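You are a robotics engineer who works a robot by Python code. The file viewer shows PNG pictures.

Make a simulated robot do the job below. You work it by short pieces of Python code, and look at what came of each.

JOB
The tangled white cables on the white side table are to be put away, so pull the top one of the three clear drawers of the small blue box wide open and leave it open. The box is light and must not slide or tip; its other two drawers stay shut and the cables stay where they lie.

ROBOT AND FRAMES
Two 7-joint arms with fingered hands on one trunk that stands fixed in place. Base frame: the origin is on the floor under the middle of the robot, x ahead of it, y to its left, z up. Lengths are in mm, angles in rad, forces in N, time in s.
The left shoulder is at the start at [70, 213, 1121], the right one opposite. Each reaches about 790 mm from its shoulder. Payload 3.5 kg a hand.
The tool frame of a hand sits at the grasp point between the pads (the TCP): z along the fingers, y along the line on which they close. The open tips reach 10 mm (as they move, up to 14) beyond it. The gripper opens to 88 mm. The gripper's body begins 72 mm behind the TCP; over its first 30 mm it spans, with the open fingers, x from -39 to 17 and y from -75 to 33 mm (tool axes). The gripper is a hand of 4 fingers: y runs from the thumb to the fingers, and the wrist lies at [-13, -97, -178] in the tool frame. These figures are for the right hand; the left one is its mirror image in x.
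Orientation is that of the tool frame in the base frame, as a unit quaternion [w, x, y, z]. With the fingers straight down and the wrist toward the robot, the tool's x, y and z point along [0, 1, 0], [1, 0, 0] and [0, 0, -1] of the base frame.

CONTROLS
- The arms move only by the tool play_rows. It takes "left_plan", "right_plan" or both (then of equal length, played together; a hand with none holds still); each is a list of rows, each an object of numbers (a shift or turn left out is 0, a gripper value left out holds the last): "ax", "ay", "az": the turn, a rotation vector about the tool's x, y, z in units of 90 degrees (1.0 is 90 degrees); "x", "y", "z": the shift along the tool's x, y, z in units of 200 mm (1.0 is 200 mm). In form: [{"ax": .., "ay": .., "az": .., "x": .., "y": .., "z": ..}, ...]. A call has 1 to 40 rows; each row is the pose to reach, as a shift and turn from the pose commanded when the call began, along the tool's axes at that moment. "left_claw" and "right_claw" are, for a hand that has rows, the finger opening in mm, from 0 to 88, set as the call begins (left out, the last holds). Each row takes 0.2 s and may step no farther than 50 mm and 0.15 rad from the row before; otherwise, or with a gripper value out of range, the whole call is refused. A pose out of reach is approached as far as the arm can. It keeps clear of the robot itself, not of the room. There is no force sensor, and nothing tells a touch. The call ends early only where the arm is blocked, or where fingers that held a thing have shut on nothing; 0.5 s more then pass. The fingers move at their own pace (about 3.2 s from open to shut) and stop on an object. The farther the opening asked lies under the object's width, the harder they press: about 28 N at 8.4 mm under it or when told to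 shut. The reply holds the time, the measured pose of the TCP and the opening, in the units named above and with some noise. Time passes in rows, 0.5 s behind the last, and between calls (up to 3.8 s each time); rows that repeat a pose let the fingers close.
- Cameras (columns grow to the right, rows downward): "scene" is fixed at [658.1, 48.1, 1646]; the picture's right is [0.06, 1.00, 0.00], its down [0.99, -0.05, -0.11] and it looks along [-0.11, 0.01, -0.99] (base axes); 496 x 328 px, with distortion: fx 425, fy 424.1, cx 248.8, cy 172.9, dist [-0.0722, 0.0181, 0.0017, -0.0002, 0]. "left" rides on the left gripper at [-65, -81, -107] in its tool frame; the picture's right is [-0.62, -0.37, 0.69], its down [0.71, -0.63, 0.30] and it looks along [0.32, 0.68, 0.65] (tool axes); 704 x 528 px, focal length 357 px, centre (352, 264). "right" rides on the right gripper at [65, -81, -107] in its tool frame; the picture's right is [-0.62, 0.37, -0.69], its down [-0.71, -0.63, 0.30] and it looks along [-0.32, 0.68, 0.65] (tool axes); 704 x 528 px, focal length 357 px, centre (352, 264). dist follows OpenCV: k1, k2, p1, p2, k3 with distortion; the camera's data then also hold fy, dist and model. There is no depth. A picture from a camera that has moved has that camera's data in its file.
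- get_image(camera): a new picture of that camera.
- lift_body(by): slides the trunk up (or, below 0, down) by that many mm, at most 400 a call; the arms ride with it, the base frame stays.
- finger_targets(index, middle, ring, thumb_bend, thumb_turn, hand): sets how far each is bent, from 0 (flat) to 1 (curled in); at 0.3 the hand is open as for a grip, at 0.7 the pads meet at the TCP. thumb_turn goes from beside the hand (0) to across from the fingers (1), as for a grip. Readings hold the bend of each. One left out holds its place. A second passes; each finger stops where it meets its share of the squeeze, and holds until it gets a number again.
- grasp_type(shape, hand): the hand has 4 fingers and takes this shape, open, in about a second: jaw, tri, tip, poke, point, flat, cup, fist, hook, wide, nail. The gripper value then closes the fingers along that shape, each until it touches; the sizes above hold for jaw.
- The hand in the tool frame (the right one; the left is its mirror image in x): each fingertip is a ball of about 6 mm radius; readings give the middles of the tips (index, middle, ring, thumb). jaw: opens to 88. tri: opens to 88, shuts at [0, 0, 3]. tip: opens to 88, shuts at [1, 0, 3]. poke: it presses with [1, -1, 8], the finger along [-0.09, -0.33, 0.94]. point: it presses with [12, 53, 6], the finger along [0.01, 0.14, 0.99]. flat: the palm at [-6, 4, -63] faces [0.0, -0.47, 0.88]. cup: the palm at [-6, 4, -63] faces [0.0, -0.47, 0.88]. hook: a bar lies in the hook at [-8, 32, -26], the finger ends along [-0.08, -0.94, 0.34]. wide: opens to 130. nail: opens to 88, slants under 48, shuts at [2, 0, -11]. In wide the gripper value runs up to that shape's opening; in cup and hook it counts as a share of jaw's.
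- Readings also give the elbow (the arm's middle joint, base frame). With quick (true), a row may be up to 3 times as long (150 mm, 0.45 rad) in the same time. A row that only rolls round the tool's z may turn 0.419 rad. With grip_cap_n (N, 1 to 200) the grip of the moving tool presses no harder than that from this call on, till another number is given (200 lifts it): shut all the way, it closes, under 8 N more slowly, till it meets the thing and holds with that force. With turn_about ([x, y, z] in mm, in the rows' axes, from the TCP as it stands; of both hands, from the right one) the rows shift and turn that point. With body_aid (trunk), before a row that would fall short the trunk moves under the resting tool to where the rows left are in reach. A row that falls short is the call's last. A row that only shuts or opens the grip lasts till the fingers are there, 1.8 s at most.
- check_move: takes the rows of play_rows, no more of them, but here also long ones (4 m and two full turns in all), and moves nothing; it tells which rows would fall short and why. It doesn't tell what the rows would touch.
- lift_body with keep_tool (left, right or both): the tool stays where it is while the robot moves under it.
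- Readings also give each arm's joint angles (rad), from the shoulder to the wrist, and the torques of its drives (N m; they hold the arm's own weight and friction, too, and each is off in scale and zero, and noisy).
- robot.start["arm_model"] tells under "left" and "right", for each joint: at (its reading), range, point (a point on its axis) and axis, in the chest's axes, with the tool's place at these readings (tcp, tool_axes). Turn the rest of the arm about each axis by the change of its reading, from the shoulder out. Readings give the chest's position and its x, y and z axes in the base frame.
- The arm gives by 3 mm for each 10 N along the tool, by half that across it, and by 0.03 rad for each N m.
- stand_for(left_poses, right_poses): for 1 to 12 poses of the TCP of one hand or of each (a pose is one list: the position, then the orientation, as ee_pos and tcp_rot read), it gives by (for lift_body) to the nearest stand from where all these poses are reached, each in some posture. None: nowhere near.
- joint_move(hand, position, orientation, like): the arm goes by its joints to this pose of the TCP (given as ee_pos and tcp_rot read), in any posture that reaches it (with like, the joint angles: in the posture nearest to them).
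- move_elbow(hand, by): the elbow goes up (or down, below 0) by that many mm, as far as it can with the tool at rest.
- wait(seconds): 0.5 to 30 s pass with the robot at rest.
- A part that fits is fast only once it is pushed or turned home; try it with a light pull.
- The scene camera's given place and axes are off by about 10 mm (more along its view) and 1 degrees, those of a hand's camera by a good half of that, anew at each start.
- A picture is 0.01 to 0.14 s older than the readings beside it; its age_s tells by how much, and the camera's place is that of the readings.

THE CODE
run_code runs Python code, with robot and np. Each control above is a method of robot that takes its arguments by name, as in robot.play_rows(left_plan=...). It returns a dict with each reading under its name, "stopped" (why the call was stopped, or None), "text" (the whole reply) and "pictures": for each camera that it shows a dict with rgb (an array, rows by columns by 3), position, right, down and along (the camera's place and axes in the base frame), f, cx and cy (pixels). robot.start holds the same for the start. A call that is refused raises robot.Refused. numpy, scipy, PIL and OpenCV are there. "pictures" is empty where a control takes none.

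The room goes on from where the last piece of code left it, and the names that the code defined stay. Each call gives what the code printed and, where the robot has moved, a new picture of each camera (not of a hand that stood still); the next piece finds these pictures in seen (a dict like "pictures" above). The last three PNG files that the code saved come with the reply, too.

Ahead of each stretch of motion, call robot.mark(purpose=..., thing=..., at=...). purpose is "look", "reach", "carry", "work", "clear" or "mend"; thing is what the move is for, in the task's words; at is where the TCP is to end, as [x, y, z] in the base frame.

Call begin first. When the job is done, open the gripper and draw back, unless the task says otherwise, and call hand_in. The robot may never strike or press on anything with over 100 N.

Request:
begin()

```text
The code runs in /workdir/runs/start0.
clock: 0.0
left_ee_pos: [504.9, 248.9, 1045.8]
left_tcp_rot: [0.0, 0.707, 0.707, 0.001]
left_grip_width: 87.4
left_shape: jaw
left_bend: [0.3, 0.3, 0.3, 0.3, 0.97]
left_fingertips: [[-5.1, 49.4, 2.2], [8.1, 50.5, 2.2], [23.6, 50.3, 0.3], [-0.4, -50.6, 0.5]]
left_joint angles: [2.702, 0.75, 0.658, 2.019, 0.92, -0.086, -0.436]
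left_joint torques: [10.29, -4.11, 5.02, -3.37, -0.3, 0.37, 0.0]
left_elbow: [186.5, 403.8, 1319.8]
right_ee_pos: [552.0, -153.1, 1015.9]
right_tcp_rot: [-0.001, 0.707, 0.707, -0.001]
right_grip_width: 87.6
right_shape: jaw
right_bend: [0.3, 0.3, 0.3, 0.3, 0.97]
right_fingertips: [[5.7, 49.2, 2.1], [-9.4, 50.7, 3.0], [-22.8, 50.0, 0.4], [-0.2, -49.9, 0.9]]
right_joint angles: [2.562, 0.323, 0.581, 1.862, 0.654, -0.096, -0.155]
right_joint torques: [15.76, -0.75, 3.33, -3.08, -0.14, 0.56, 0.02]
right_elbow: [244.0, -291.2, 1346.1]
trunk travel left (down, up): [-684.0, 156.0]
chest position: [4.1, 0.7, 1121.0]
chest axes: [[1.0, -0.0002, -0.003], [0.0002, 1.0, -0.0005], [0.003, 0.0005, 1.0]]
at 0 s; pictures: scene, right, left
```

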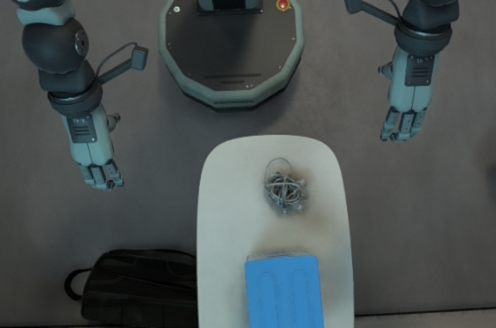

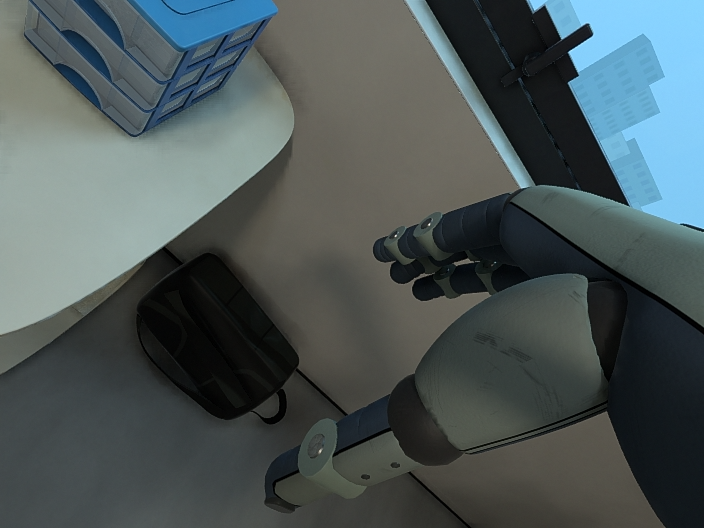

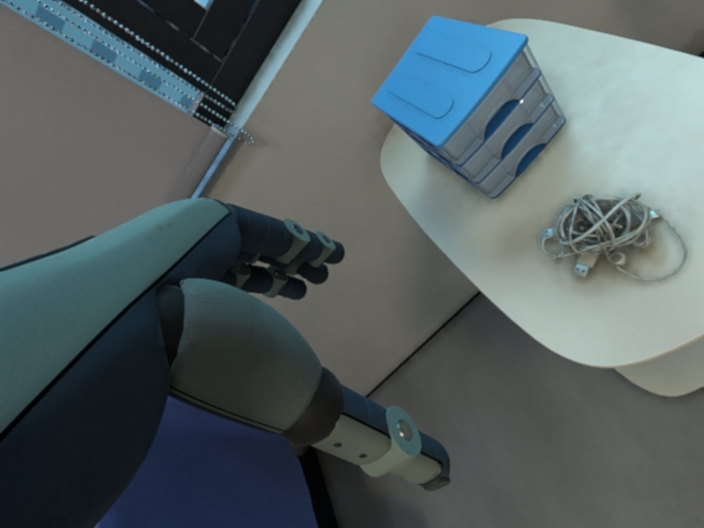

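```python
from PIL import Image
import cv2, json
P=robot.start['pictures']
for k,v in P.items():
    print(k,{a:(b if a!='rgb' else b.shape) for a,b in v.items()})
print({k:v for k,v in robot.start.items() if k not in('pictures',)})
def crop(p,box,s,name):
    im=Image.fromarray(p['rgb']).crop(box)
    im=im.resize((im.width*s,im.height*s),Image.BICUBIC); im.save(name)
crop(P['scene'],(190,130,370,328),5,'s.png')
crop(P['right'],(0,0,300,160),4,'r.png')
crop(P['left'],(360,0,600,220),5,'l.png')
```

```text
scene {'position': array([ 658.1,   48.1, 1646. ]), 'right': array([0.0552, 0.9985, 0.    ]), 'down': array([ 0.992 , -0.0548, -0.1137]), 'along': array([-0.1136,  0.0063, -0.9935]), 'f': 425.0, 'cx': 248.8, 'cy': 172.9, 'fy': 424.1, 'dist': array([-0.0722,  0.0181,  0.0017, -0.0002,  0.    ]), 'model': 'radial', 'age_s': 0.055, 'rgb': (328, 496, 3)}
right {'position': array([ 471.3,  -87.6, 1123.8]), 'right': array([ 0.37  , -0.6207,  0.6913]), 'down': array([-0.6299, -0.7145, -0.3044]), 'along': array([ 0.6828, -0.3228, -0.6553]), 'f': 357.1, 'cx': 352.0, 'cy': 264.0, 'age_s': 0.046, 'rgb': (528, 704, 3)}
left {'position': array([ 421.3,  183.5, 1154.9]), 'right': array([-0.3692, -0.6208, -0.6915]), 'down': array([-0.6295,  0.7144, -0.3053]), 'along': array([ 0.6837,  0.3226, -0.6546]), 'f': 357.1, 'cx': 352.0, 'cy': 264.0, 'age_s': 0.032, 'rgb': (528, 704, 3)}
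{'stopped': None, 'text': 'clock: 0.0\nleft_ee_pos: [504.9, 248.9, 1045.8]\nleft_tcp_rot: [0.0, 0.707, 0.707, 0.001]\nleft_grip_width: 87.4\nleft_shape: jaw\nleft_bend: [0.3, 0.3, 0.3, 0.3, 0.97]\nleft_fingertips: [[-5.1, 49.4, 2.2], [8.1, 50.5, 2.2], [23.6, 50.3, 0.3], [-0.4, -50.6, 0.5]]\nleft_joint angles: [2.702, 0.75, 0.658, 2.019, 0.92, -0.086, -0.436]\nleft_joint torques: [10.29, -4.11, 5.02, -3.37, -0.3, 0.37, 0.0]\nleft_elbow: [186.5, 403.8, 1319.8]\nright_ee_pos: [552.0, -153.1, 1015.9]\nright_tcp_rot: [-0.001, 0.707, 0.707, -0.001]\nright_grip_width: 87.6\nright_shape: jaw\nright_bend: [0.3, 0.3, 0.3, 0.3, 0.97]\nright_fingertips: [[5.7, 49.2, 2.1], [-9.4, 50.7, 3.0], [-22.8, 50.0, 0.4], [-0.2, -49.9, 0.9]]\nright_joint angles: [2.562, 0.323, 0.581, 1.862, 0.654, -0.096, -0.155]\nright_joint torques: [15.76, -0.75, 3.33, -3.08, -0.14, 0.56, 0.02]\nright_elbow: [244.0, -291.2, 1346.1]\ntrunk travel left (down, up): [-684.0, 156.0]\nchest position: [4.1, 0.7, 1121.0]\nchest axes: [[1.0, -0.0002, -0.003], [0.0002, 1.0, -0.0005], [0.003, 0.0005, 1.0]]', 'clock': 0.0, 'left_ee_pos': [504.9, 248.9, 1045.8], 'left_tcp_rot': [0.0, 0.707, 0.707, 0.001], 'left_grip_width': 87.4, 'left_shape': 'jaw', 'left_bend': [0.3, 0.3, 0.3, 0.3, 0.97], 'left_fingertips': [[-5.1, 49.4, 2.2], [8.1, 50.5, 2.2], [23.6, 50.3, 0.3], [-0.4, -50.6, 0.5]], 'left_joint angles': [2.702, 0.75, 0.658, 2.019, 0.92, -0.086, -0.436], 'left_joint torques': [10.29, -4.11, 5.02, -3.37, -0.3, 0.37, 0.0], 'left_elbow': [186.5, 403.8, 1319.8], 'right_ee_pos': [552.0, -153.1, 1015.9], 'right_tcp_rot': [-0.001, 0.707, 0.707, -0.001], 'right_grip_width': 87.6, 'right_shape': 'jaw', 'right_bend': [0.3, 0.3, 0.3, 0.3, 0.97], 'right_fingertips': [[5.7, 49.2, 2.1], [-9.4, 50.7, 3.0], [-22.8, 50.0, 0.4], [-0.2,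 -49.9, 0.9]], 'right_joint angles': [2.562, 0.323, 0.581, 1.862, 0.654, -0.096, -0.155], 'right_joint torques': [15.76, -0.75, 3.33, -3.08, -0.14, 0.56, 0.02], 'right_elbow': [244.0, -291.2, 1346.1], 'trunk travel left (down, up)': [-684.0, 156.0], 'chest position': [4.1, 0.7, 1121.0], 'chest axes': [[1.0, -0.0002, -0.003], [0.0002, 1.0, -0.0005], [0.003, 0.0005, 1.0]], 'arm_model': {'left': {'at': [2.70107, 0.75067, 0.65799, 2.019, 0.91909, -0.08587, -0.43651], 'range': [[-1.15192, 2.96706], [-0.40143, 2.56563], [-2.56563, 2.56563], [0.03491, 2.51327], [-1.46608, 1.46608], [-2.00713, 2.00713], [-3.00197, 3.00197]], 'point': [[66.7, 144.8, 0.4], [66.7, 212.3, 0.5], [94.1, 272.6, 59.1], [184.0, 400.5, 197.3], [351.9, 257.9, 159.9], [400.1, 260.6, 106.0], [433.4, 260.6, 62.2]], 'axis': [[0.0, -1.0, -0.0005], [-0.9058, -0.0002, 0.4238], [-0.3099, -0.6817, -0.6627], [0.3252, 0.579, -0.7477], [0.6664, 0.4206, 0.6156], [0.3361, -0.9065, 0.2556], [-0.6059, -0.0004, 0.7955]], 'slides': [False, False, False, False, False, False, False], 'tcp': [497.8, 248.1, -71.4], 'tool_axes': [[0.0003, 1.0, 0.0007], [1.0, -0.0003, 0.0052], [0.0052, 0.0007, -1.0]]}, 'right': {'at': [2.56162, 0.32289, 0.58119, 1.86279, 0.6545, -0.09599, -0.15516], 'range': [[-1.15192, 2.96706], [-0.40143, 2.56563], [-2.56563, 2.56563], [0.03491, 2.51327], [-1.46608, 1.46608], [-2.00713, 2.00713], [-3.00197, 3.00197]], 'point': [[66.7, -146.0, 0.3], [66.7, -213.5, 0.2], [112.5, -241.6, 70.6], [242.4, -292.2, 225.8], [399.2, -165.9, 128.8], [448.2, -166.9, 75.6], [481.5, -166.8, 31.9]], 'axis': [[0.0, -1.0, -0.0005], [0.838, 0.0003, -0.5456], [0.5174, -0.3177, 0.7946], [-0.3154, 0.7924, 0.5222], [-0.7244, 0.1544, -0.6718], [-0.123, -0.9879, -0.0944], [0.6058, 0.0007, -0.7956]], 'slides': [False, False, False, False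, False, False, False], 'tcp': [546.0, -154.1, -101.7], 'tool_axes': [[0.0, 1.0, 0.0009], [1.0, -0.0001, 0.005], [0.005, 0.0009, -1.0]]}}}
at 0 s; pictures: s.png, r.png, l.png
```

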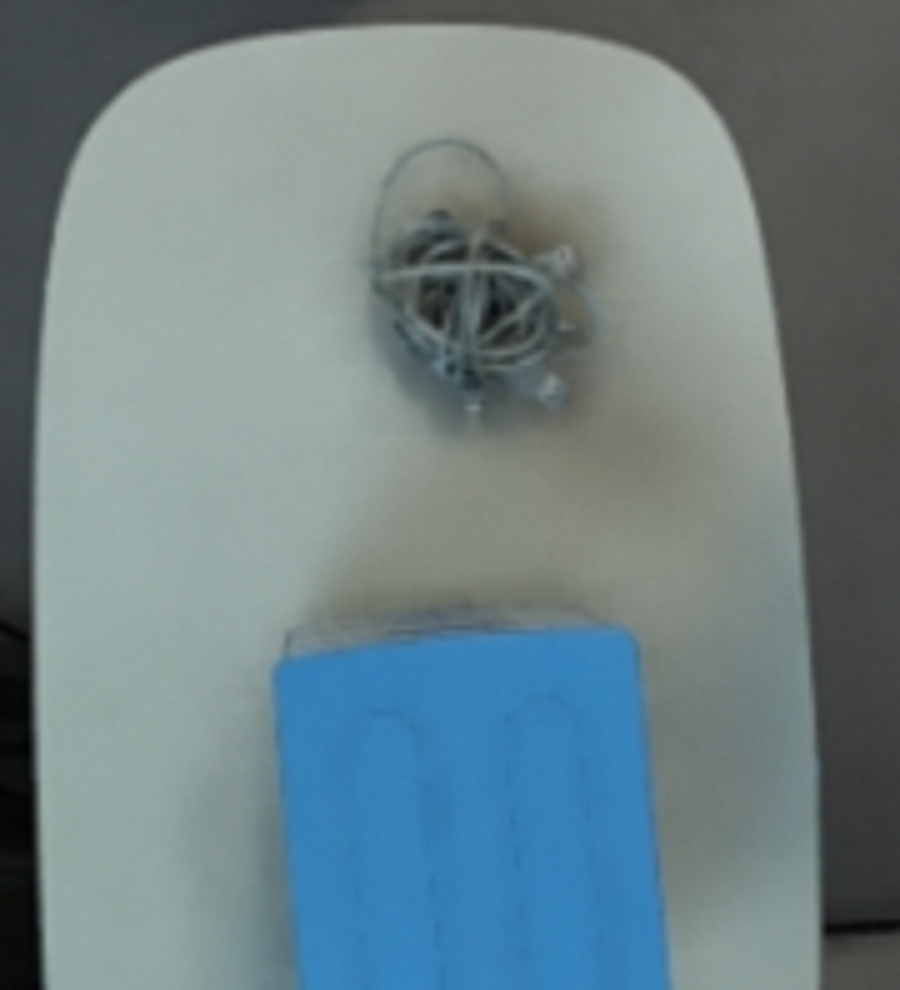

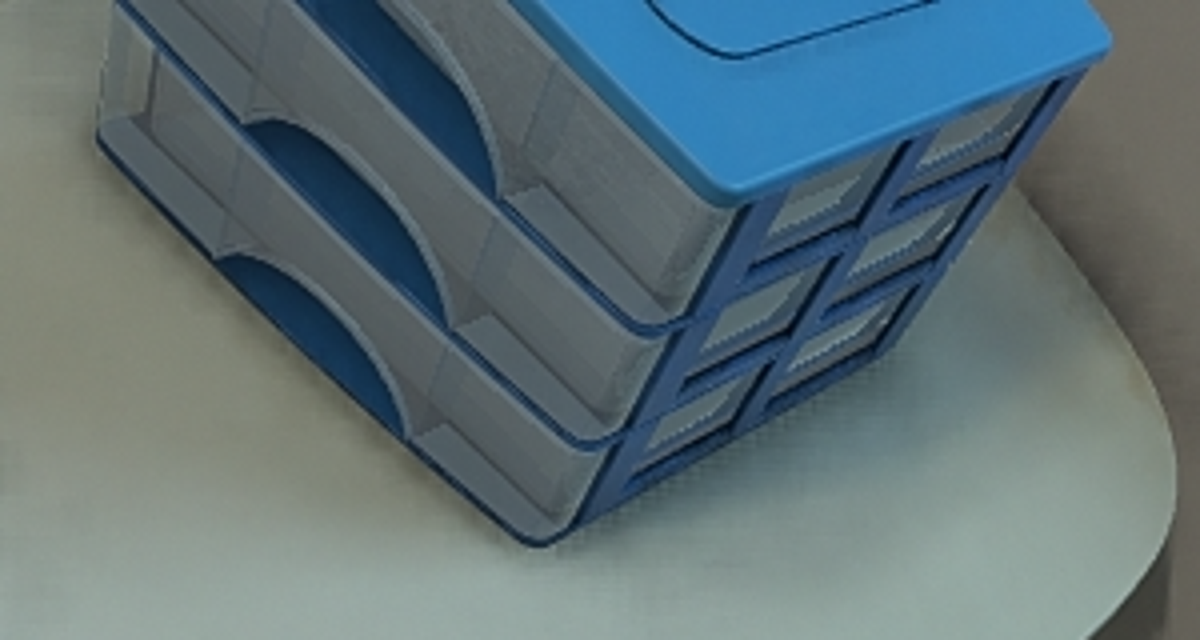

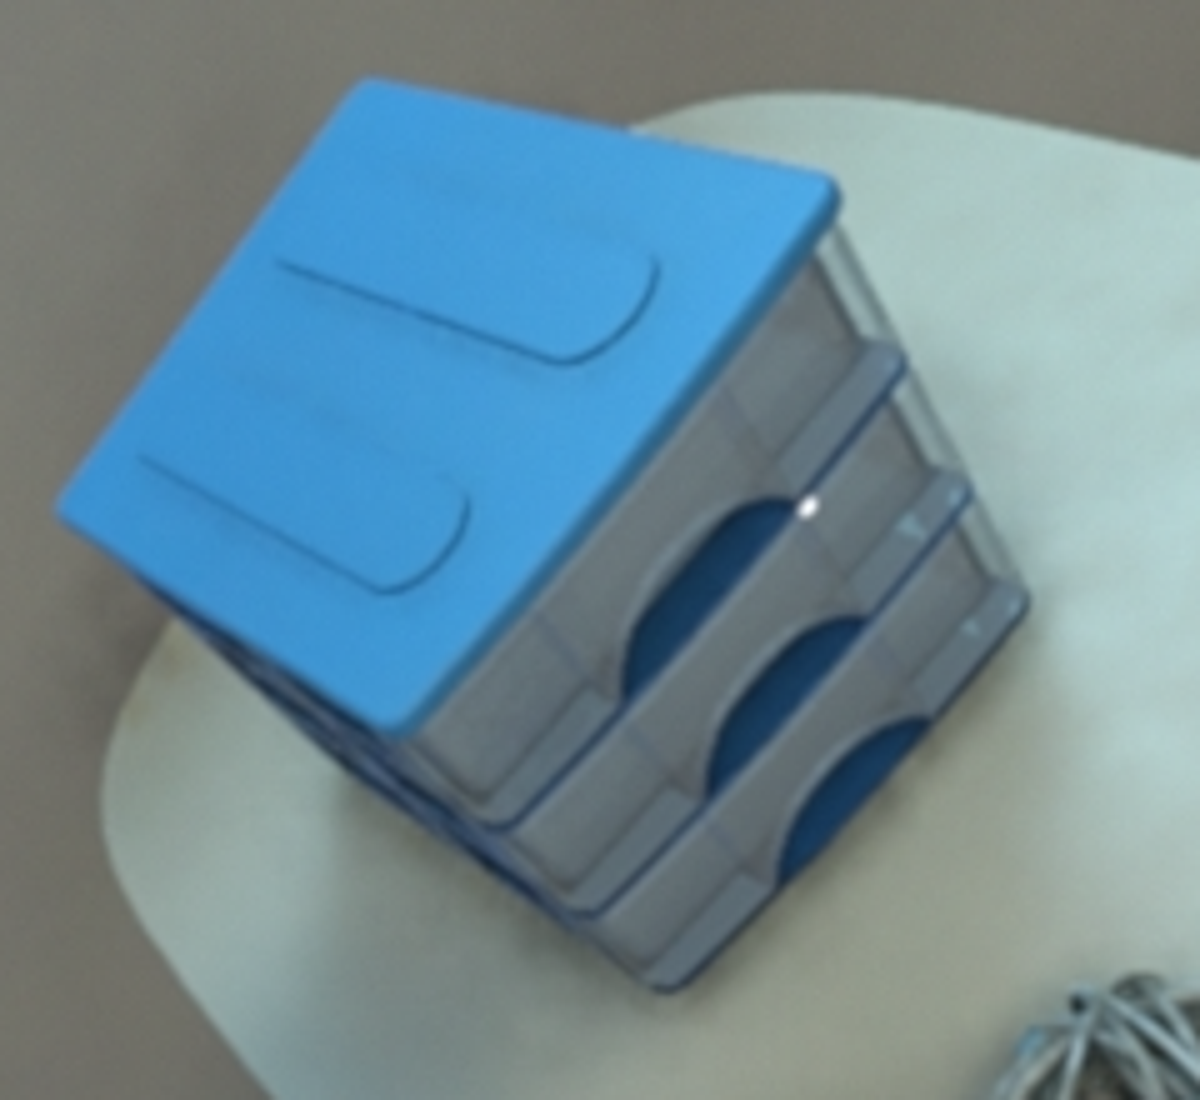

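```python
def ray(p,u,v):
    if 'dist' in p:
        K=np.array([[p['f'],0,p['cx']],[0,p['fy'],p['cy']],[0,0,1]])
        x,y=cv2.undistortPoints(np.array([[[u,v]]],float),K,np.array(p['dist']))[0,0]
    else:
        x=(u-p['cx'])/p['f'];y=(v-p['cy'])/p['f']
    d=x*np.array(p['right'])+y*np.array(p['down'])+np.array(p['along'])
    return np.array(p['position'],float),d/np.linalg.norm(d)
def proj(p,X):
    X=np.atleast_2d(X)-p['position']
    c=np.stack([X@p['right'],X@p['down'],X@p['along']],1)
    x=c[:,0]/c[:,2];y=c[:,1]/c[:,2]
    if 'dist' in p:
        k1,k2,p1,p2,k3=p['dist'];r2=x*x+y*y;g=1+k1*r2+k2*r2**2+k3*r2**3
        x,y=x*g+2*p1*x*y+p2*(r2+2*x*x),y*g+p1*(r2+2*y*y)+2*p2*x*y
    return np.stack([x*p['f']+p['cx'],y*p.get('fy',p['f'])+p['cy']],1)
def tri(obs):
    A=np.zeros((3,3));b=np.zeros(3)
    for p,u,v in obs:
        o,d=ray(p,u,v);M=np.eye(3)-np.outer(d,d);A+=M;b+=M@o
    X=np.linalg.solve(A,b)
    return X,[np.round(proj(p,X)[0]-[u,v],1) for p,u,v in obs]
R_=lambda u,v:(P['right'],u/4-.5,v/4-.5)
L_=lambda u,v:(P['left'],u/5+360-.5,v/5-.5)
S_=lambda u,v:(P['scene'],u/5+190-.5,v/5+130-.5)
pts={'TFR':[R_(735,190),L_(835,182),S_(277,663)],'TFR2':[R_(735,190),L_(835,182)],'TFL':[L_(395,722),S_(635,632)],'TBR':[R_(1112,42),L_(365,78)],
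'BFR':[R_(537,547),L_(1030,603)],'BFL':[R_(98,140),L_(668,995)],
'a1R':[R_(498,198),L_(803,503)],'a2R':[R_(448,332),L_(866,620)],'a2L':[R_(243,124),L_(706,797)],'a3R':[R_(405,440),L_(932,720)],'a3L':[R_(213,260),L_(778,885)],
'd1R':[R_(655,330),L_(905,360)],'d2R':[R_(592,445),L_(972,490)]}
for k,o in pts.items():
    X,e=tri(o);print(k,X.round(1),e)
```

```text
TFR [730.7  34.7 886.2] [array([-6.8, -0.3]), array([-2. , -2.3]), array([-1.4,  1. ])]
TFR2 [735.   33.2 883.2] [array([-3.1,  2.8]), array([-2.8, -2.3])]
TFL [724.7 161.1 885.3] [array([-2.8,  1.9]), array([-1.8, -0.4])]
TBR [896.   39.9 885.4] [array([-2. ,  1.9]), array([-1.7, -1.8])]
BFR [738.7  35.5 740. ] [array([-1.6,  1.4]), array([-1.6, -1. ])]
BFL [730.9 158.1 742.7] [array([-0.6,  0.4]), array([-0.4, -0.3])]
a1R [728.1  70.  836. ] [array([-2.2,  1.9]), array([-1.9, -1.4])]
a2R [730.7  70.6 789.3] [array([-1. ,  0.8]), array([-0.9, -0.6])]
a2L [725.  121.7 794.8] [array([-1.1,  0.9]), array([-0.9, -0.6])]
a3R [730.2  70.5 745.4] [array([-1. ,  0.8]), array([-0.9, -0.6])]
a3L [725.3 121.9 749.4] [array([-0.7,  0.5]), array([-0.5, -0.3])]
d1R [738.2  35.5 832.8] [array([-2.9,  2.5]), array([-2.7, -2. ])]
d2R [738.4  35.6 787.1] [array([-2.4,  2.1]), array([-2.3, -1.6])]
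at 0 s; pictures: none, as the robot has not moved
```

```python
def avg(cam,n=8):
    ims=[];ps=[]
    for i in range(n):
        r=robot.get_image(camera=cam);p=r['pictures'][cam];ims.append(p['rgb'].astype(float));ps.append(p)
    q=dict(ps[-1]);q['rgb']=np.mean(ims,0).round().astype(np.uint8)
    for k in('position','right','down','along'):q[k]=np.mean([p[k] for p in ps],0)
    return q,r
A0={}
for c in('scene','right','left'):
    A0[c],r=avg(c,6)
print(r['clock'])
def crop(p,box,s,name,g=1.0,pts=None,lines=None):
    a=(255*(p['rgb']/255.)**g).astype(np.uint8)
    im=Image.fromarray(a).crop(box)
    im=np.array(im.resize((im.width*s,im.height*s),Image.LANCZOS))
    f=lambda q:((q+.5-np.array(box[:2]))*s).round().astype(np.int32)
    if pts is not None:
        for q in f(proj(p,pts)): cv2.circle(im,tuple(map(int,q)),3,(255,0,0),-1)
    if lines is not None:
        for l in lines: cv2.polylines(im,[f(proj(p,l))],False,(255,255,0),1,cv2.LINE_AA)
    Image.fromarray(im).save(name)
crop(A0['right'],(10,0,200,145),7,'r.png',.7)
crop(A0['left'],(425,25,575,205),7,'l.png',.7)
crop(A0['scene'],(235,235,335,328),10,'s.png',.8)
```

```text
Traceback (most recent call last):
  File "code3", line 12, in <module>
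    print(r['clock'])
          ~^^^^^^^^^
KeyError: 'clock'
at 0 s; pictures: none, as the robot has not moved
```

```python
print(r['text'])
def crop(p,box,s,name,g=1.0,pts=None,lines=None):
    a=(255*(p['rgb']/255.)**g).astype(np.uint8)
    im=Image.fromarray(a).crop(box)
    im=np.array(im.resize((im.width*s,im.height*s),Image.LANCZOS))
    f=lambda q:((q+.5-np.array(box[:2]))*s).round().astype(np.int32)
    if pts is not None:
        for q in f(proj(p,pts)): cv2.circle(im,tuple(map(int,q)),3,(255,0,0),-1)
    if lines is not None:
        for l in lines: cv2.polylines(im,[f(proj(p,l))],False,(255,255,0),1,cv2.LINE_AA)
    Image.fromarray(im).save(name)
crop(A0['right'],(10,0,200,145),7,'r.png',.7)
crop(A0['left'],(425,25,575,205),7,'l.png',.7)
crop(A0['scene'],(235,235,335,328),10,'s.png',.8)
for c in A0: print({a:b for a,b in A0[c].items() if a!='rgb'})
```

```text
taken
{'position': array([ 658.1,   48.1, 1646. ]), 'right': array([0.0552, 0.9985, 0.    ]), 'down': array([ 0.992 , -0.0548, -0.1137]), 'along': array([-0.1136,  0.0063, -0.9935]), 'f': 425.0, 'cx': 248.8, 'cy': 172.9, 'fy': 424.1, 'dist': array([-0.0722,  0.0181,  0.0017, -0.0002,  0.    ]), 'model': 'radial', 'age_s': 0.055}
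{'position': array([ 471.3,  -87.6, 1123.8]), 'right': array([ 0.37  , -0.6207,  0.6913]), 'down': array([-0.6299, -0.7145, -0.3044]), 'along': array([ 0.6828, -0.3228, -0.6553]), 'f': 357.1, 'cx': 352.0, 'cy': 264.0, 'age_s': 0.046}
{'position': array([ 421.3,  183.5, 1154.9]), 'right': array([-0.3692, -0.6208, -0.6915]), 'down': array([-0.6295,  0.7144, -0.3053]), 'along': array([ 0.6837,  0.3226, -0.6546]), 'f': 357.1, 'cx': 352.0, 'cy': 264.0, 'age_s': 0.032}
at 0 s; pictures: r.png, l.png, s.png
```

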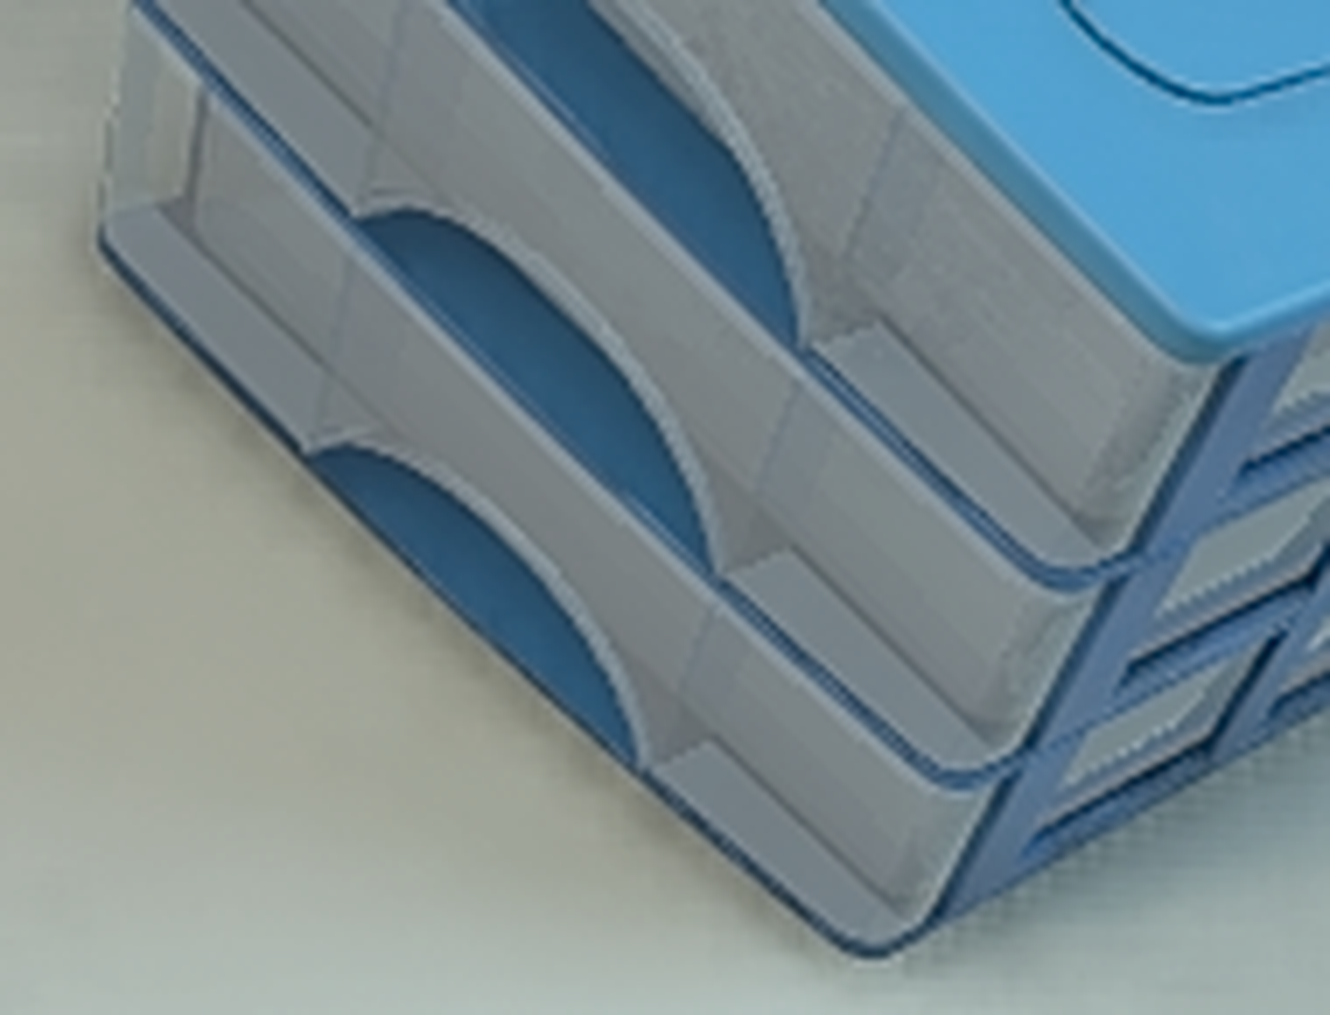

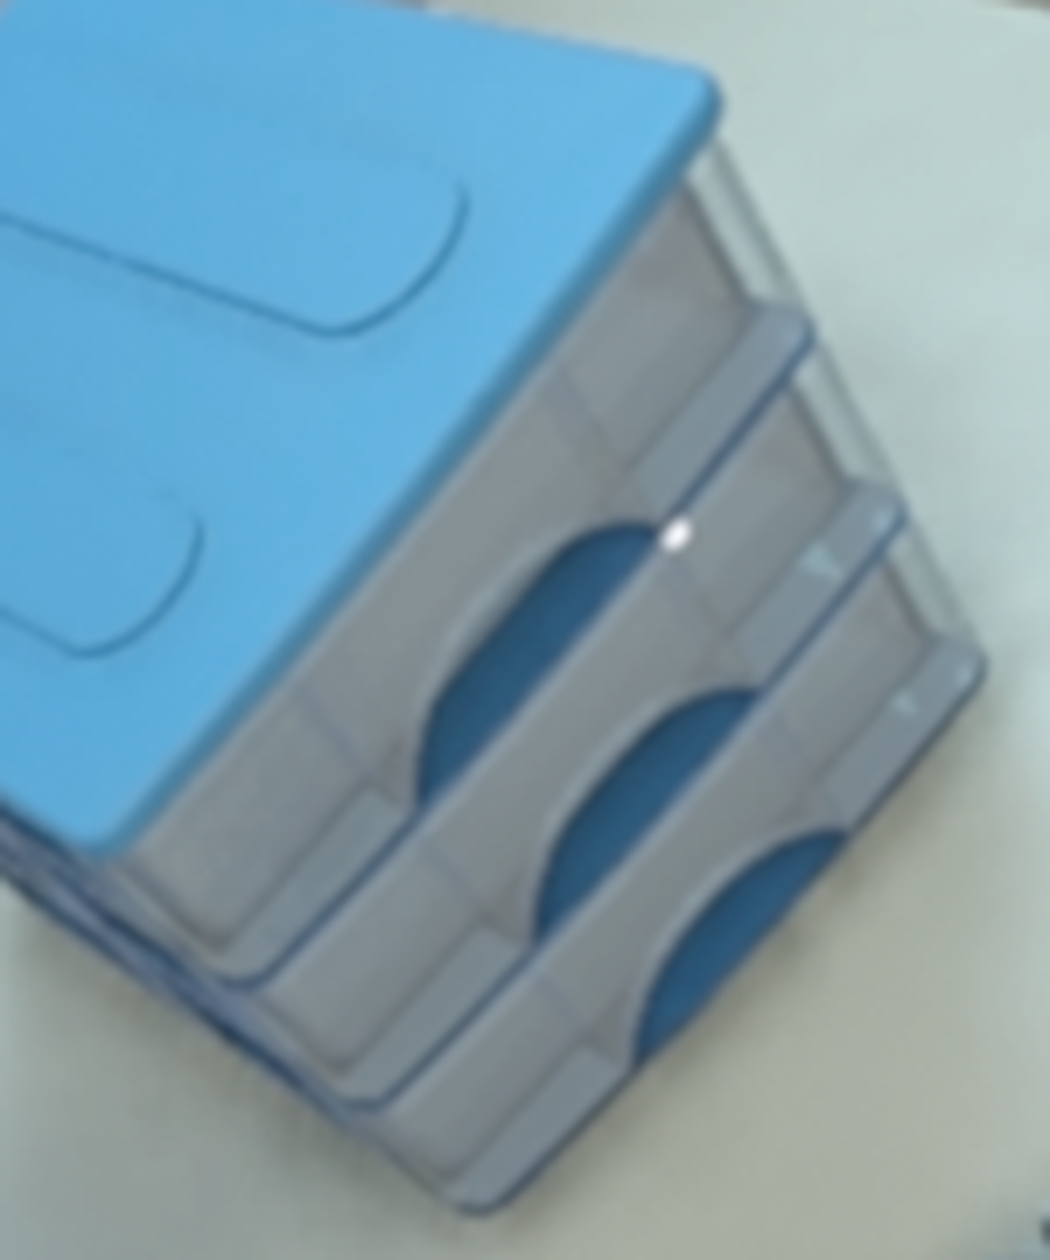

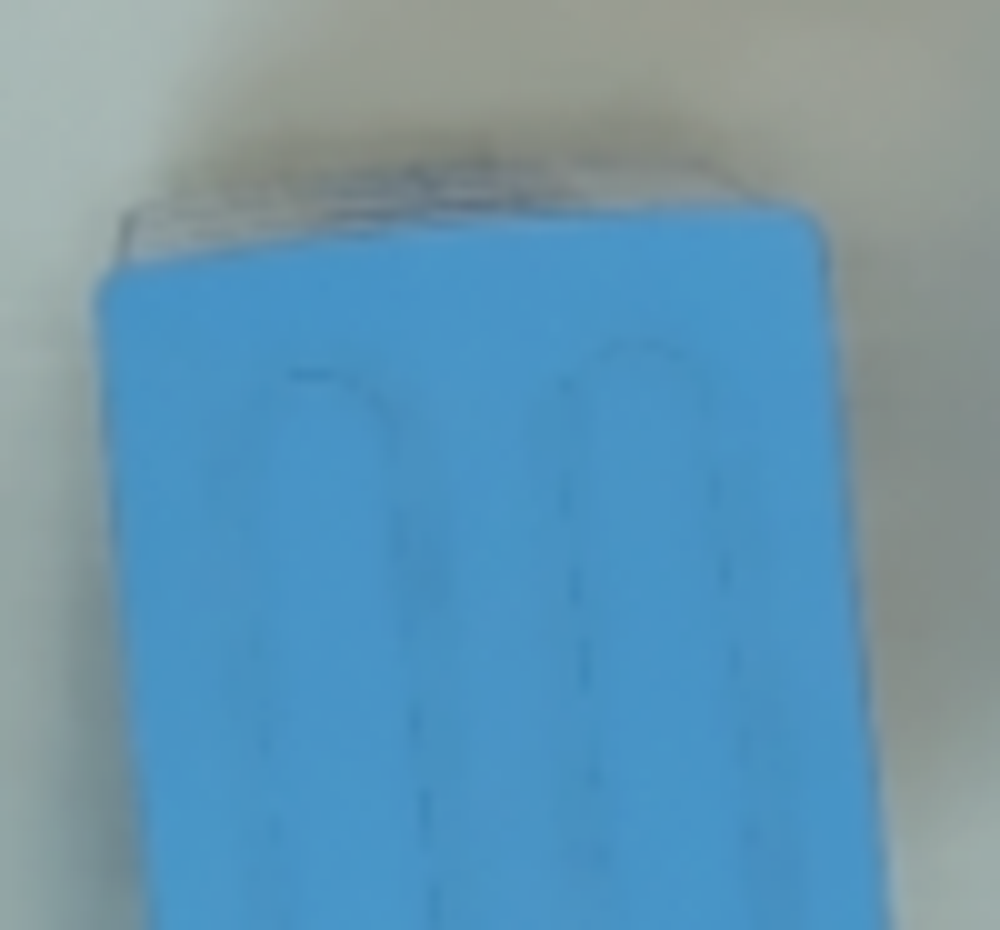

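```python
from scipy.spatial.transform import Rotation as Rot
def q2R(q): return Rot.from_quat([q[1],q[2],q[3],q[0]]).as_matrix()
def R2q(R):
    q=Rot.from_matrix(R).as_quat();return [q[3],q[0],q[1],q[2]]
def tips(r,h): return np.array(r[h+'_fingertips'])@q2R(r[h+'_tcp_rot']).T+r[h+'_ee_pos']
st=robot.start
crop(A0['right'],(250,170,560,528),4,'r.png',.6,pts=tips(st,'right'))
crop(A0['left'],(160,170,470,528),4,'l.png',.6,pts=tips(st,'left'))
for h in('left','right'):
    R=q2R(st[h+'_tcp_rot']);p=A0[h]
    print(h,R.T@(p['position']-st[h+'_ee_pos']),R.T@p['right'],R.T@p['down'],R.T@p['along'])
```

```text
left [ -65.24553711  -83.44553711 -109.31053117] [-0.62177709 -0.37017709  0.69009834] [ 0.71396809 -0.62993191  0.30541947] [0.32167311 0.68277311 0.65602203]
right [  65.5         -81.00490987 -107.67128018] [-0.6207      0.36804294 -0.69234391] [-0.7145     -0.62903638  0.30618067] [-0.3228      0.68465101  0.65336584]
at 0 s; pictures: r.png, l.png
```

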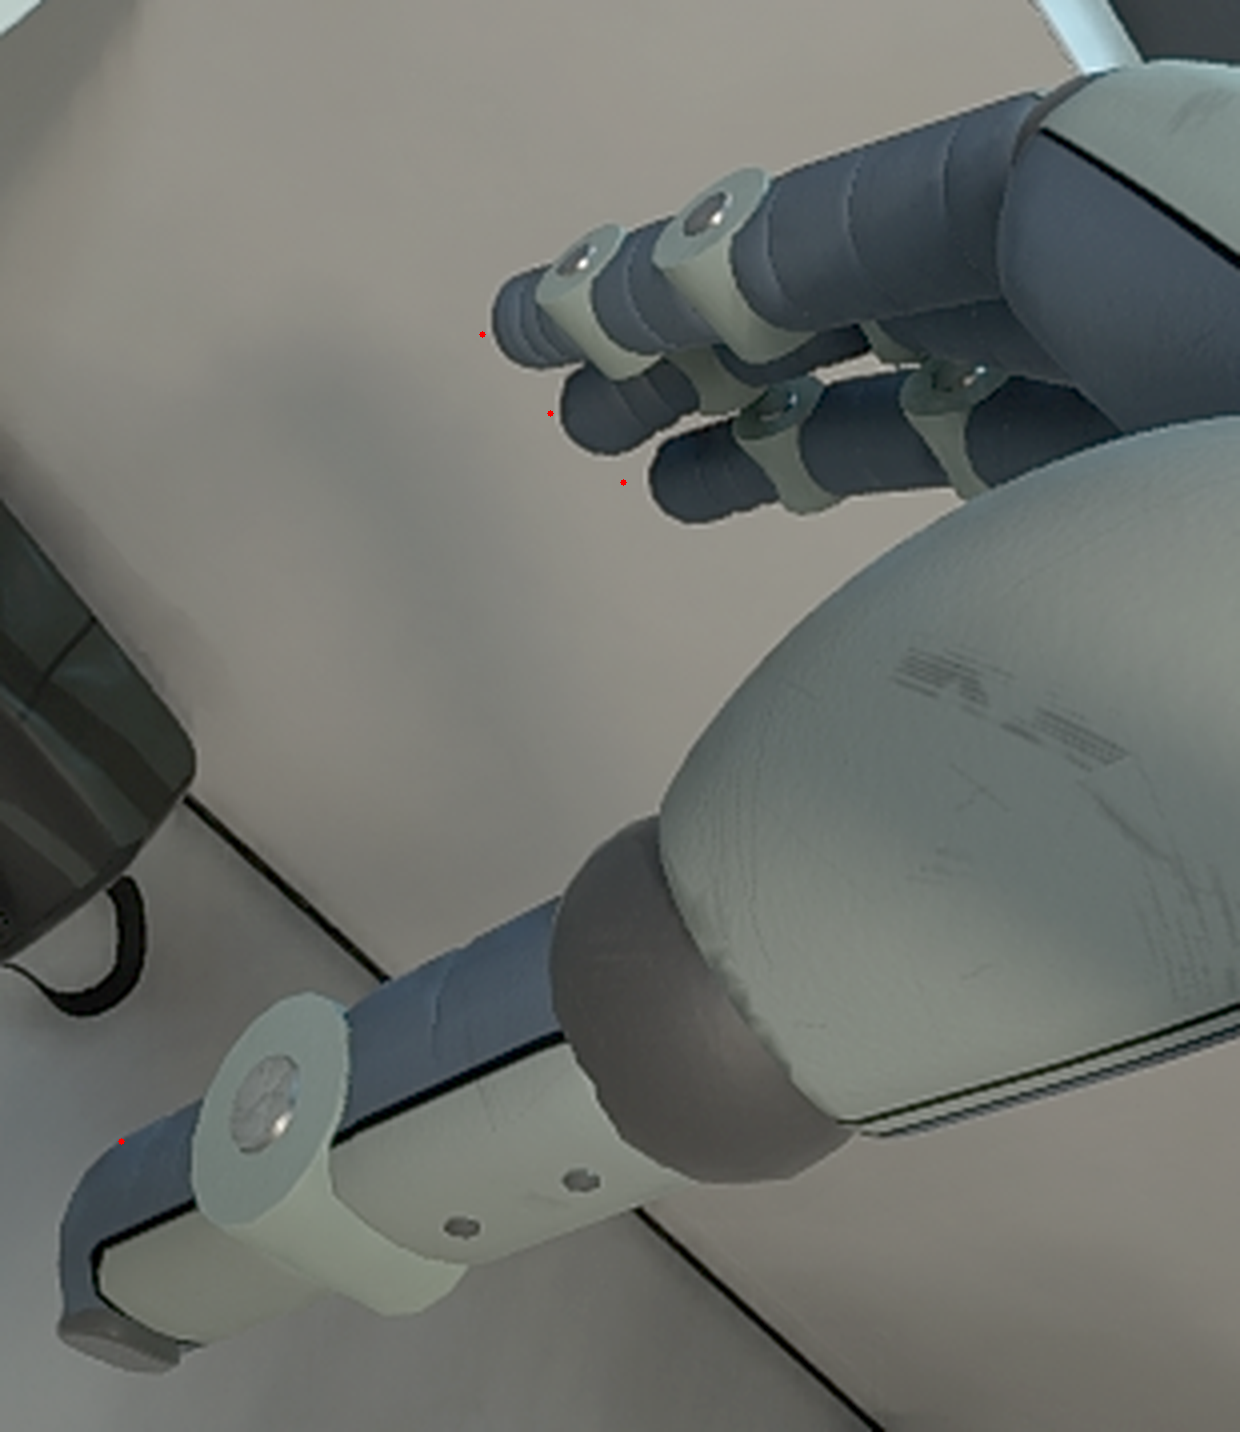

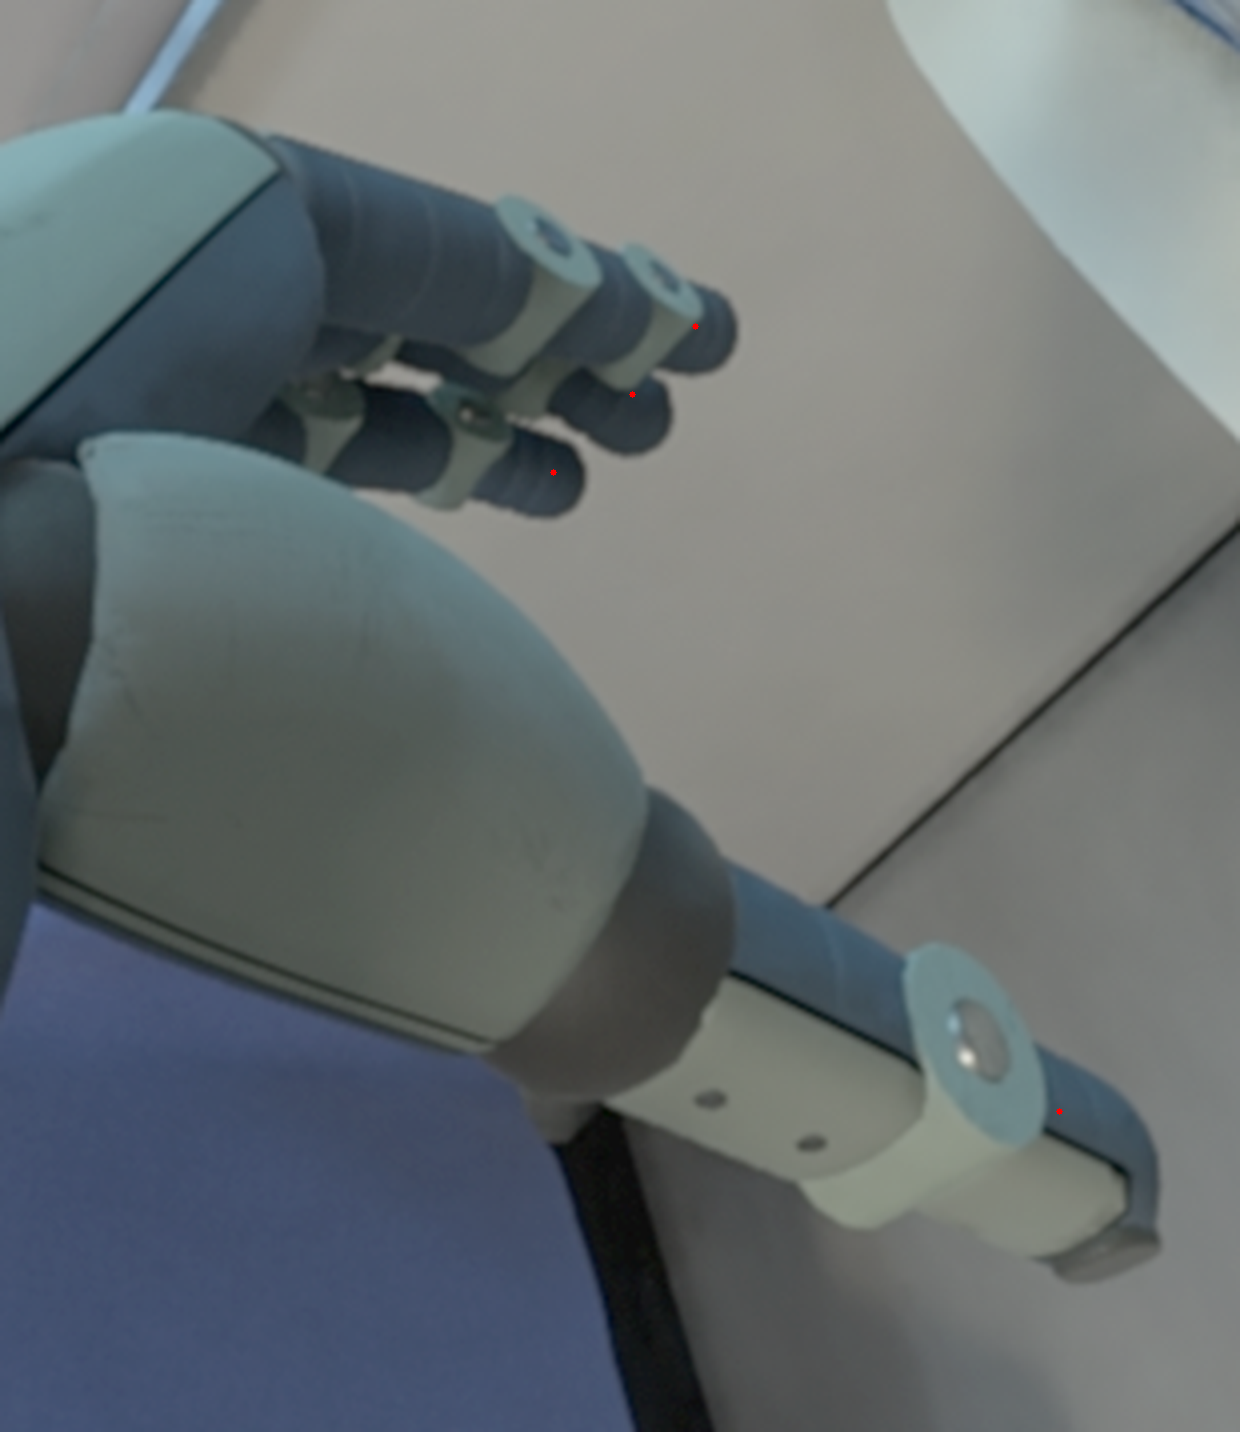

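```python
from scipy.optimize import least_squares
def corr(p,d):
    # d: 3 shift (cam axes, mm), 3 rot (cam axes, rad)
    B=np.stack([p['right'],p['down'],p['along']],1)
    B2=B@Rot.from_rotvec(d[3:]).as_matrix()
    q=dict(p);q['position']=p['position']+B@d[:3];q['right'],q['down'],q['along']=B2.T
    return q
Rc=lambda X,Y:(10+X/7-.5,Y/7-.5)
Lc=lambda X,Y:(425+X/7-.5,25+Y/7-.5)
Sc=lambda X,Y:(235+X/10-.5,235+Y/10-.5)
names=['x0','y0','z0','yaw','pit','aw','cu','cv','H','tu','tv','D','iu','iv','bu']
g0=np.array([727,96,746,0.06,45,27,7,62,139,3,64,165,14,30,165.])
def BX(g,u,v,w):
    c,s=np.cos(g[3]),np.sin(g[3]);return np.array([g[0]+c*u-s*v,g[1]+s*u+c*v,g[2]+w])
def model(g):
    d=dict(zip(names,g));m={}
    for i in(1,2,3):
        for sd,sg in(('R',-1),('L',1)):
            m[f'a{i}{sd}']=BX(g,0,sg*d['aw'],(3-i)*d['pit'])
            m[f'c{i}{sd}']=BX(g,d['cu'],sg*d['cv'],(3-i)*d['pit']-1)
            m[f'i{i}{sd}']=BX(g,d['iu'],sg*d['iv'],(3-i)*d['pit']+1.5)
    for sd,sg in(('R',-1),('L',1)):
        m['TF'+sd]=BX(g,d['tu'],sg*d['tv'],d['H']);m['TB'+sd]=BX(g,d['D'],sg*d['tv'],d['H'])
    return m
obs0=[('right','a1R',Rc(805,350),.5),('right','a2R',Rc(716,578),.5),('right','a3R',Rc(642,772),.5),('right','a2L',Rc(350,215),.5),('right','a3L',Rc(303,457),.5),
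('left','a1L',Lc(415,812),.6),('left','a2L',Lc(531,948),.6),('left','a3L',Lc(633,1068),.6),('left','a1R',Lc(667,533),.8),('left','a2R',Lc(765,692),.6),('left','a3R',Lc(852,833),.6),
('right','c1R',Rc(1068,578),1),('right','c2R',Rc(958,780),1),('right','c3R',Rc(872,952),1),('right','c3L',Rc(100,238),1),
('left','c1R',Lc(812,335),1),('left','c2R',Lc(905,510),1),('left','c3R',Lc(985,665),1),('left','c1L',Lc(240,985),1),('left','c2L',Lc(365,1105),1),('left','c3L',Lc(478,1212),1),
('right','i1R',Rc(880,320),.7),('right','i2R',Rc(787,552),.7),('right','i3R',Rc(712,742),.7),('left','i1L',Lc(368,788),.8),('left','i2L',Lc(485,925),.8),('left','i3L',Lc(585,1045),.8),
('right','TFR',Rc(1215,330),1),('left','TFR',Lc(708,78),1),('scene','TFR',Sc(103,280),.7),('left','TFL',Lc(92,838),1),('scene','TFL',Sc(818,215),.7),
('right','TBR',(1110/4-.5,40/4-.5),1),('left','TBR',(360+365/5-.5,80/5-.5),1),('left','TBL',(360+58/5-.5,510/5-.5),1)]
tipobs={'right':[(250+x/4-.5,170+y/4-.5) for x,y in[(541,318),(607,408),(697,476),(150,1235)]],
'left':[(160+x/4-.5,170+y/4-.5) for x,y in[(692,330),(628,410),(541,474),(1075,1165)]]}
nomtips=np.array([[5.3,49.3,2.1],[-8.8,50.5,2.7],[-23.2,50.1,0.3],[0,-50.2,0.7]])
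def toolcam(h):
    s=1 if h=='right' else -1
    a=np.array([-0.3225*s,0.6835,0.6548]);d=np.array([-0.7143*s,-0.6295,0.3055]);a/=np.linalg.norm(a);d-=a*(a@d);d/=np.linalg.norm(d)
    return dict(position=np.array([65.*s,-81.,-107.3]),right=np.cross(d,a),down=d,along=a,f=357.1,cx=352.,cy=264.)
def res(x):
    g=x[:len(names)];ds={c:x[len(names)+6*i:len(names)+6*i+6] for i,c in enumerate(('scene','right','left'))}
    m=model(g);C={c:corr(A0[c],ds[c]) for c in ds};out=[]
    for c,k,uv,s in obs0: out+=list((proj(C[c],m[k])[0]-uv)/s)
    for h in('right','left'):
        T=nomtips*([1,1,1] if h=='right' else [-1,1,1])
        e=proj(corr(toolcam(h),ds[h]),T)-tipobs[h]
        out+=list((e/np.array([[1.5],[1.5],[1.5],[5]])).ravel())
        out+=list(ds[h][:3]/4)+list(ds[h][3:]/.008)
    out+=list(ds['scene'][:3]/[8,8,14])+list(ds['scene'][3:]/.014)
    out+=[(g[-1]-165)]
    return np.array(out)
sol=least_squares(res,np.r_[g0,np.zeros(18)],x_scale='jac')
cov=np.linalg.inv(sol.jac.T@sol.jac);sd=np.sqrt(np.diag(cov))
for n,v,s in zip(names,sol.x,sd):print(n,round(v,3),round(s,3))
g=sol.x[:len(names)];DS={c:sol.x[len(names)+6*i:len(names)+6*i+6] for i,c in enumerate(('scene','right','left'))}
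print(DS,sol.cost);print(sol.fun.round(1))
C0={c:corr(A0[c],DS[c]) for c in DS}
def rect(p,fn,ar,br,s,gam=.7):
    a,b=np.meshgrid(np.arange(ar[0],ar[1],np.sign(ar[1]-ar[0])/s),np.arange(br[0],br[1],np.sign(br[1]-br[0])/s))
    X=fn(a.ravel(),b.ravel()).T;uv=proj(p,X).astype(np.float32)
    im=cv2.remap((255*(p['rgb']/255.)**gam).astype(np.uint8),uv[:,0].reshape(a.shape),uv[:,1].reshape(a.shape),cv2.INTER_CUBIC)
    for t in range(int(min(ar))//10*10,int(max(ar)),10):
        x=int(abs(t-ar[0])*s);cv2.line(im,(x,0),(x,8),(255,255,0),1);cv2.putText(im,str(t),(x-8,20),0,.35,(255,255,0))
        for t2 in range(int(min(br))//10*10,int(max(br)),10): cv2.circle(im,(x,int(abs(t2-br[0])*s)),1,(255,0,0),-1)
    for t in range(int(min(br))//10*10,int(max(br)),10):
        y=int(abs(t-br[0])*s);cv2.line(im,(0,y),(8,y),(255,255,0),1);cv2.putText(im,str(t),(10,y+4),0,.35,(255,255,0))
    return im
ims=[rect(C0[c],lambda a,b:BX(g,0*a-.5,a,b),(70,-70),(150,-10),6) for c in('left','right')]
Image.fromarray(np.hstack(ims)).save('front.png')
```

```text
x0 732.566 3.271
y0 94.881 1.154
z0 739.936 4.424
yaw 0.045 0.005
pit 44.645 0.571
aw 26.678 0.239
cu 5.298 0.475
cv 61.356 0.541
H 137.391 1.834
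tu 4.298 1.314
tv 63.608 0.592
D 167.973 2.533
iu 11.225 0.493
iv 27.301 0.371
bu 165.0 1.0
{'scene': array([-1.69762574,  3.58186647,  3.08167576, -0.0078519 , -0.00577178,
       -0.00518148]), 'right': array([-5.35586914e+00,  2.21789227e-01,  1.17575864e+01, -1.75806244e-03,
       -3.17362158e-03,  5.11937126e-03]), 'left': array([-4.22819095e-01, -5.04877335e-01,  1.83640206e+00, -1.82086277e-03,
        3.52236094e-03, -7.63013363e-03])} 22.79953084472645
[-0.1 -0.6  0.1  0.2  0.1  0.2  0.4  1.7  0.3 -0.5  0.5  0.7  0.1  1.2
 -0.4  1.4 -0.6 -1.  -0.1 -0.3  0.2 -0.  -0.7  0.2 -0.   0.1 -0.5 -0.2
  0.1 -1.6 -0.3 -1.5 -0.4 -0.8 -0.4 -0.6  1.4 -0.7  1.  -0.3  0.1 -0.2
 -0.1  0.1 -0.  -0.6 -0.7  0.  -0.4  0.1 -0.6  0.2 -0.4  0.3 -0.3  0.2
  0.  -0.1  0.2  0.3 -0.5  0.  -0.2 -0.3  0.7 -0.3  0.6  0.3  0.5 -0.3
 -0.   0.7  0.4 -1.1 -1.   0.7  1.  -0.7 -1.3  0.1  2.9 -0.2 -0.4  0.6
  0.   0.1 -0.4 -0.7  1.   0.9 -0.8 -0.5 -0.1 -0.1  0.5 -0.2  0.4 -1.
 -0.2  0.4  0.2 -0.6 -0.4 -0.4  0. ]
at 0 s; pictures: front.png
```

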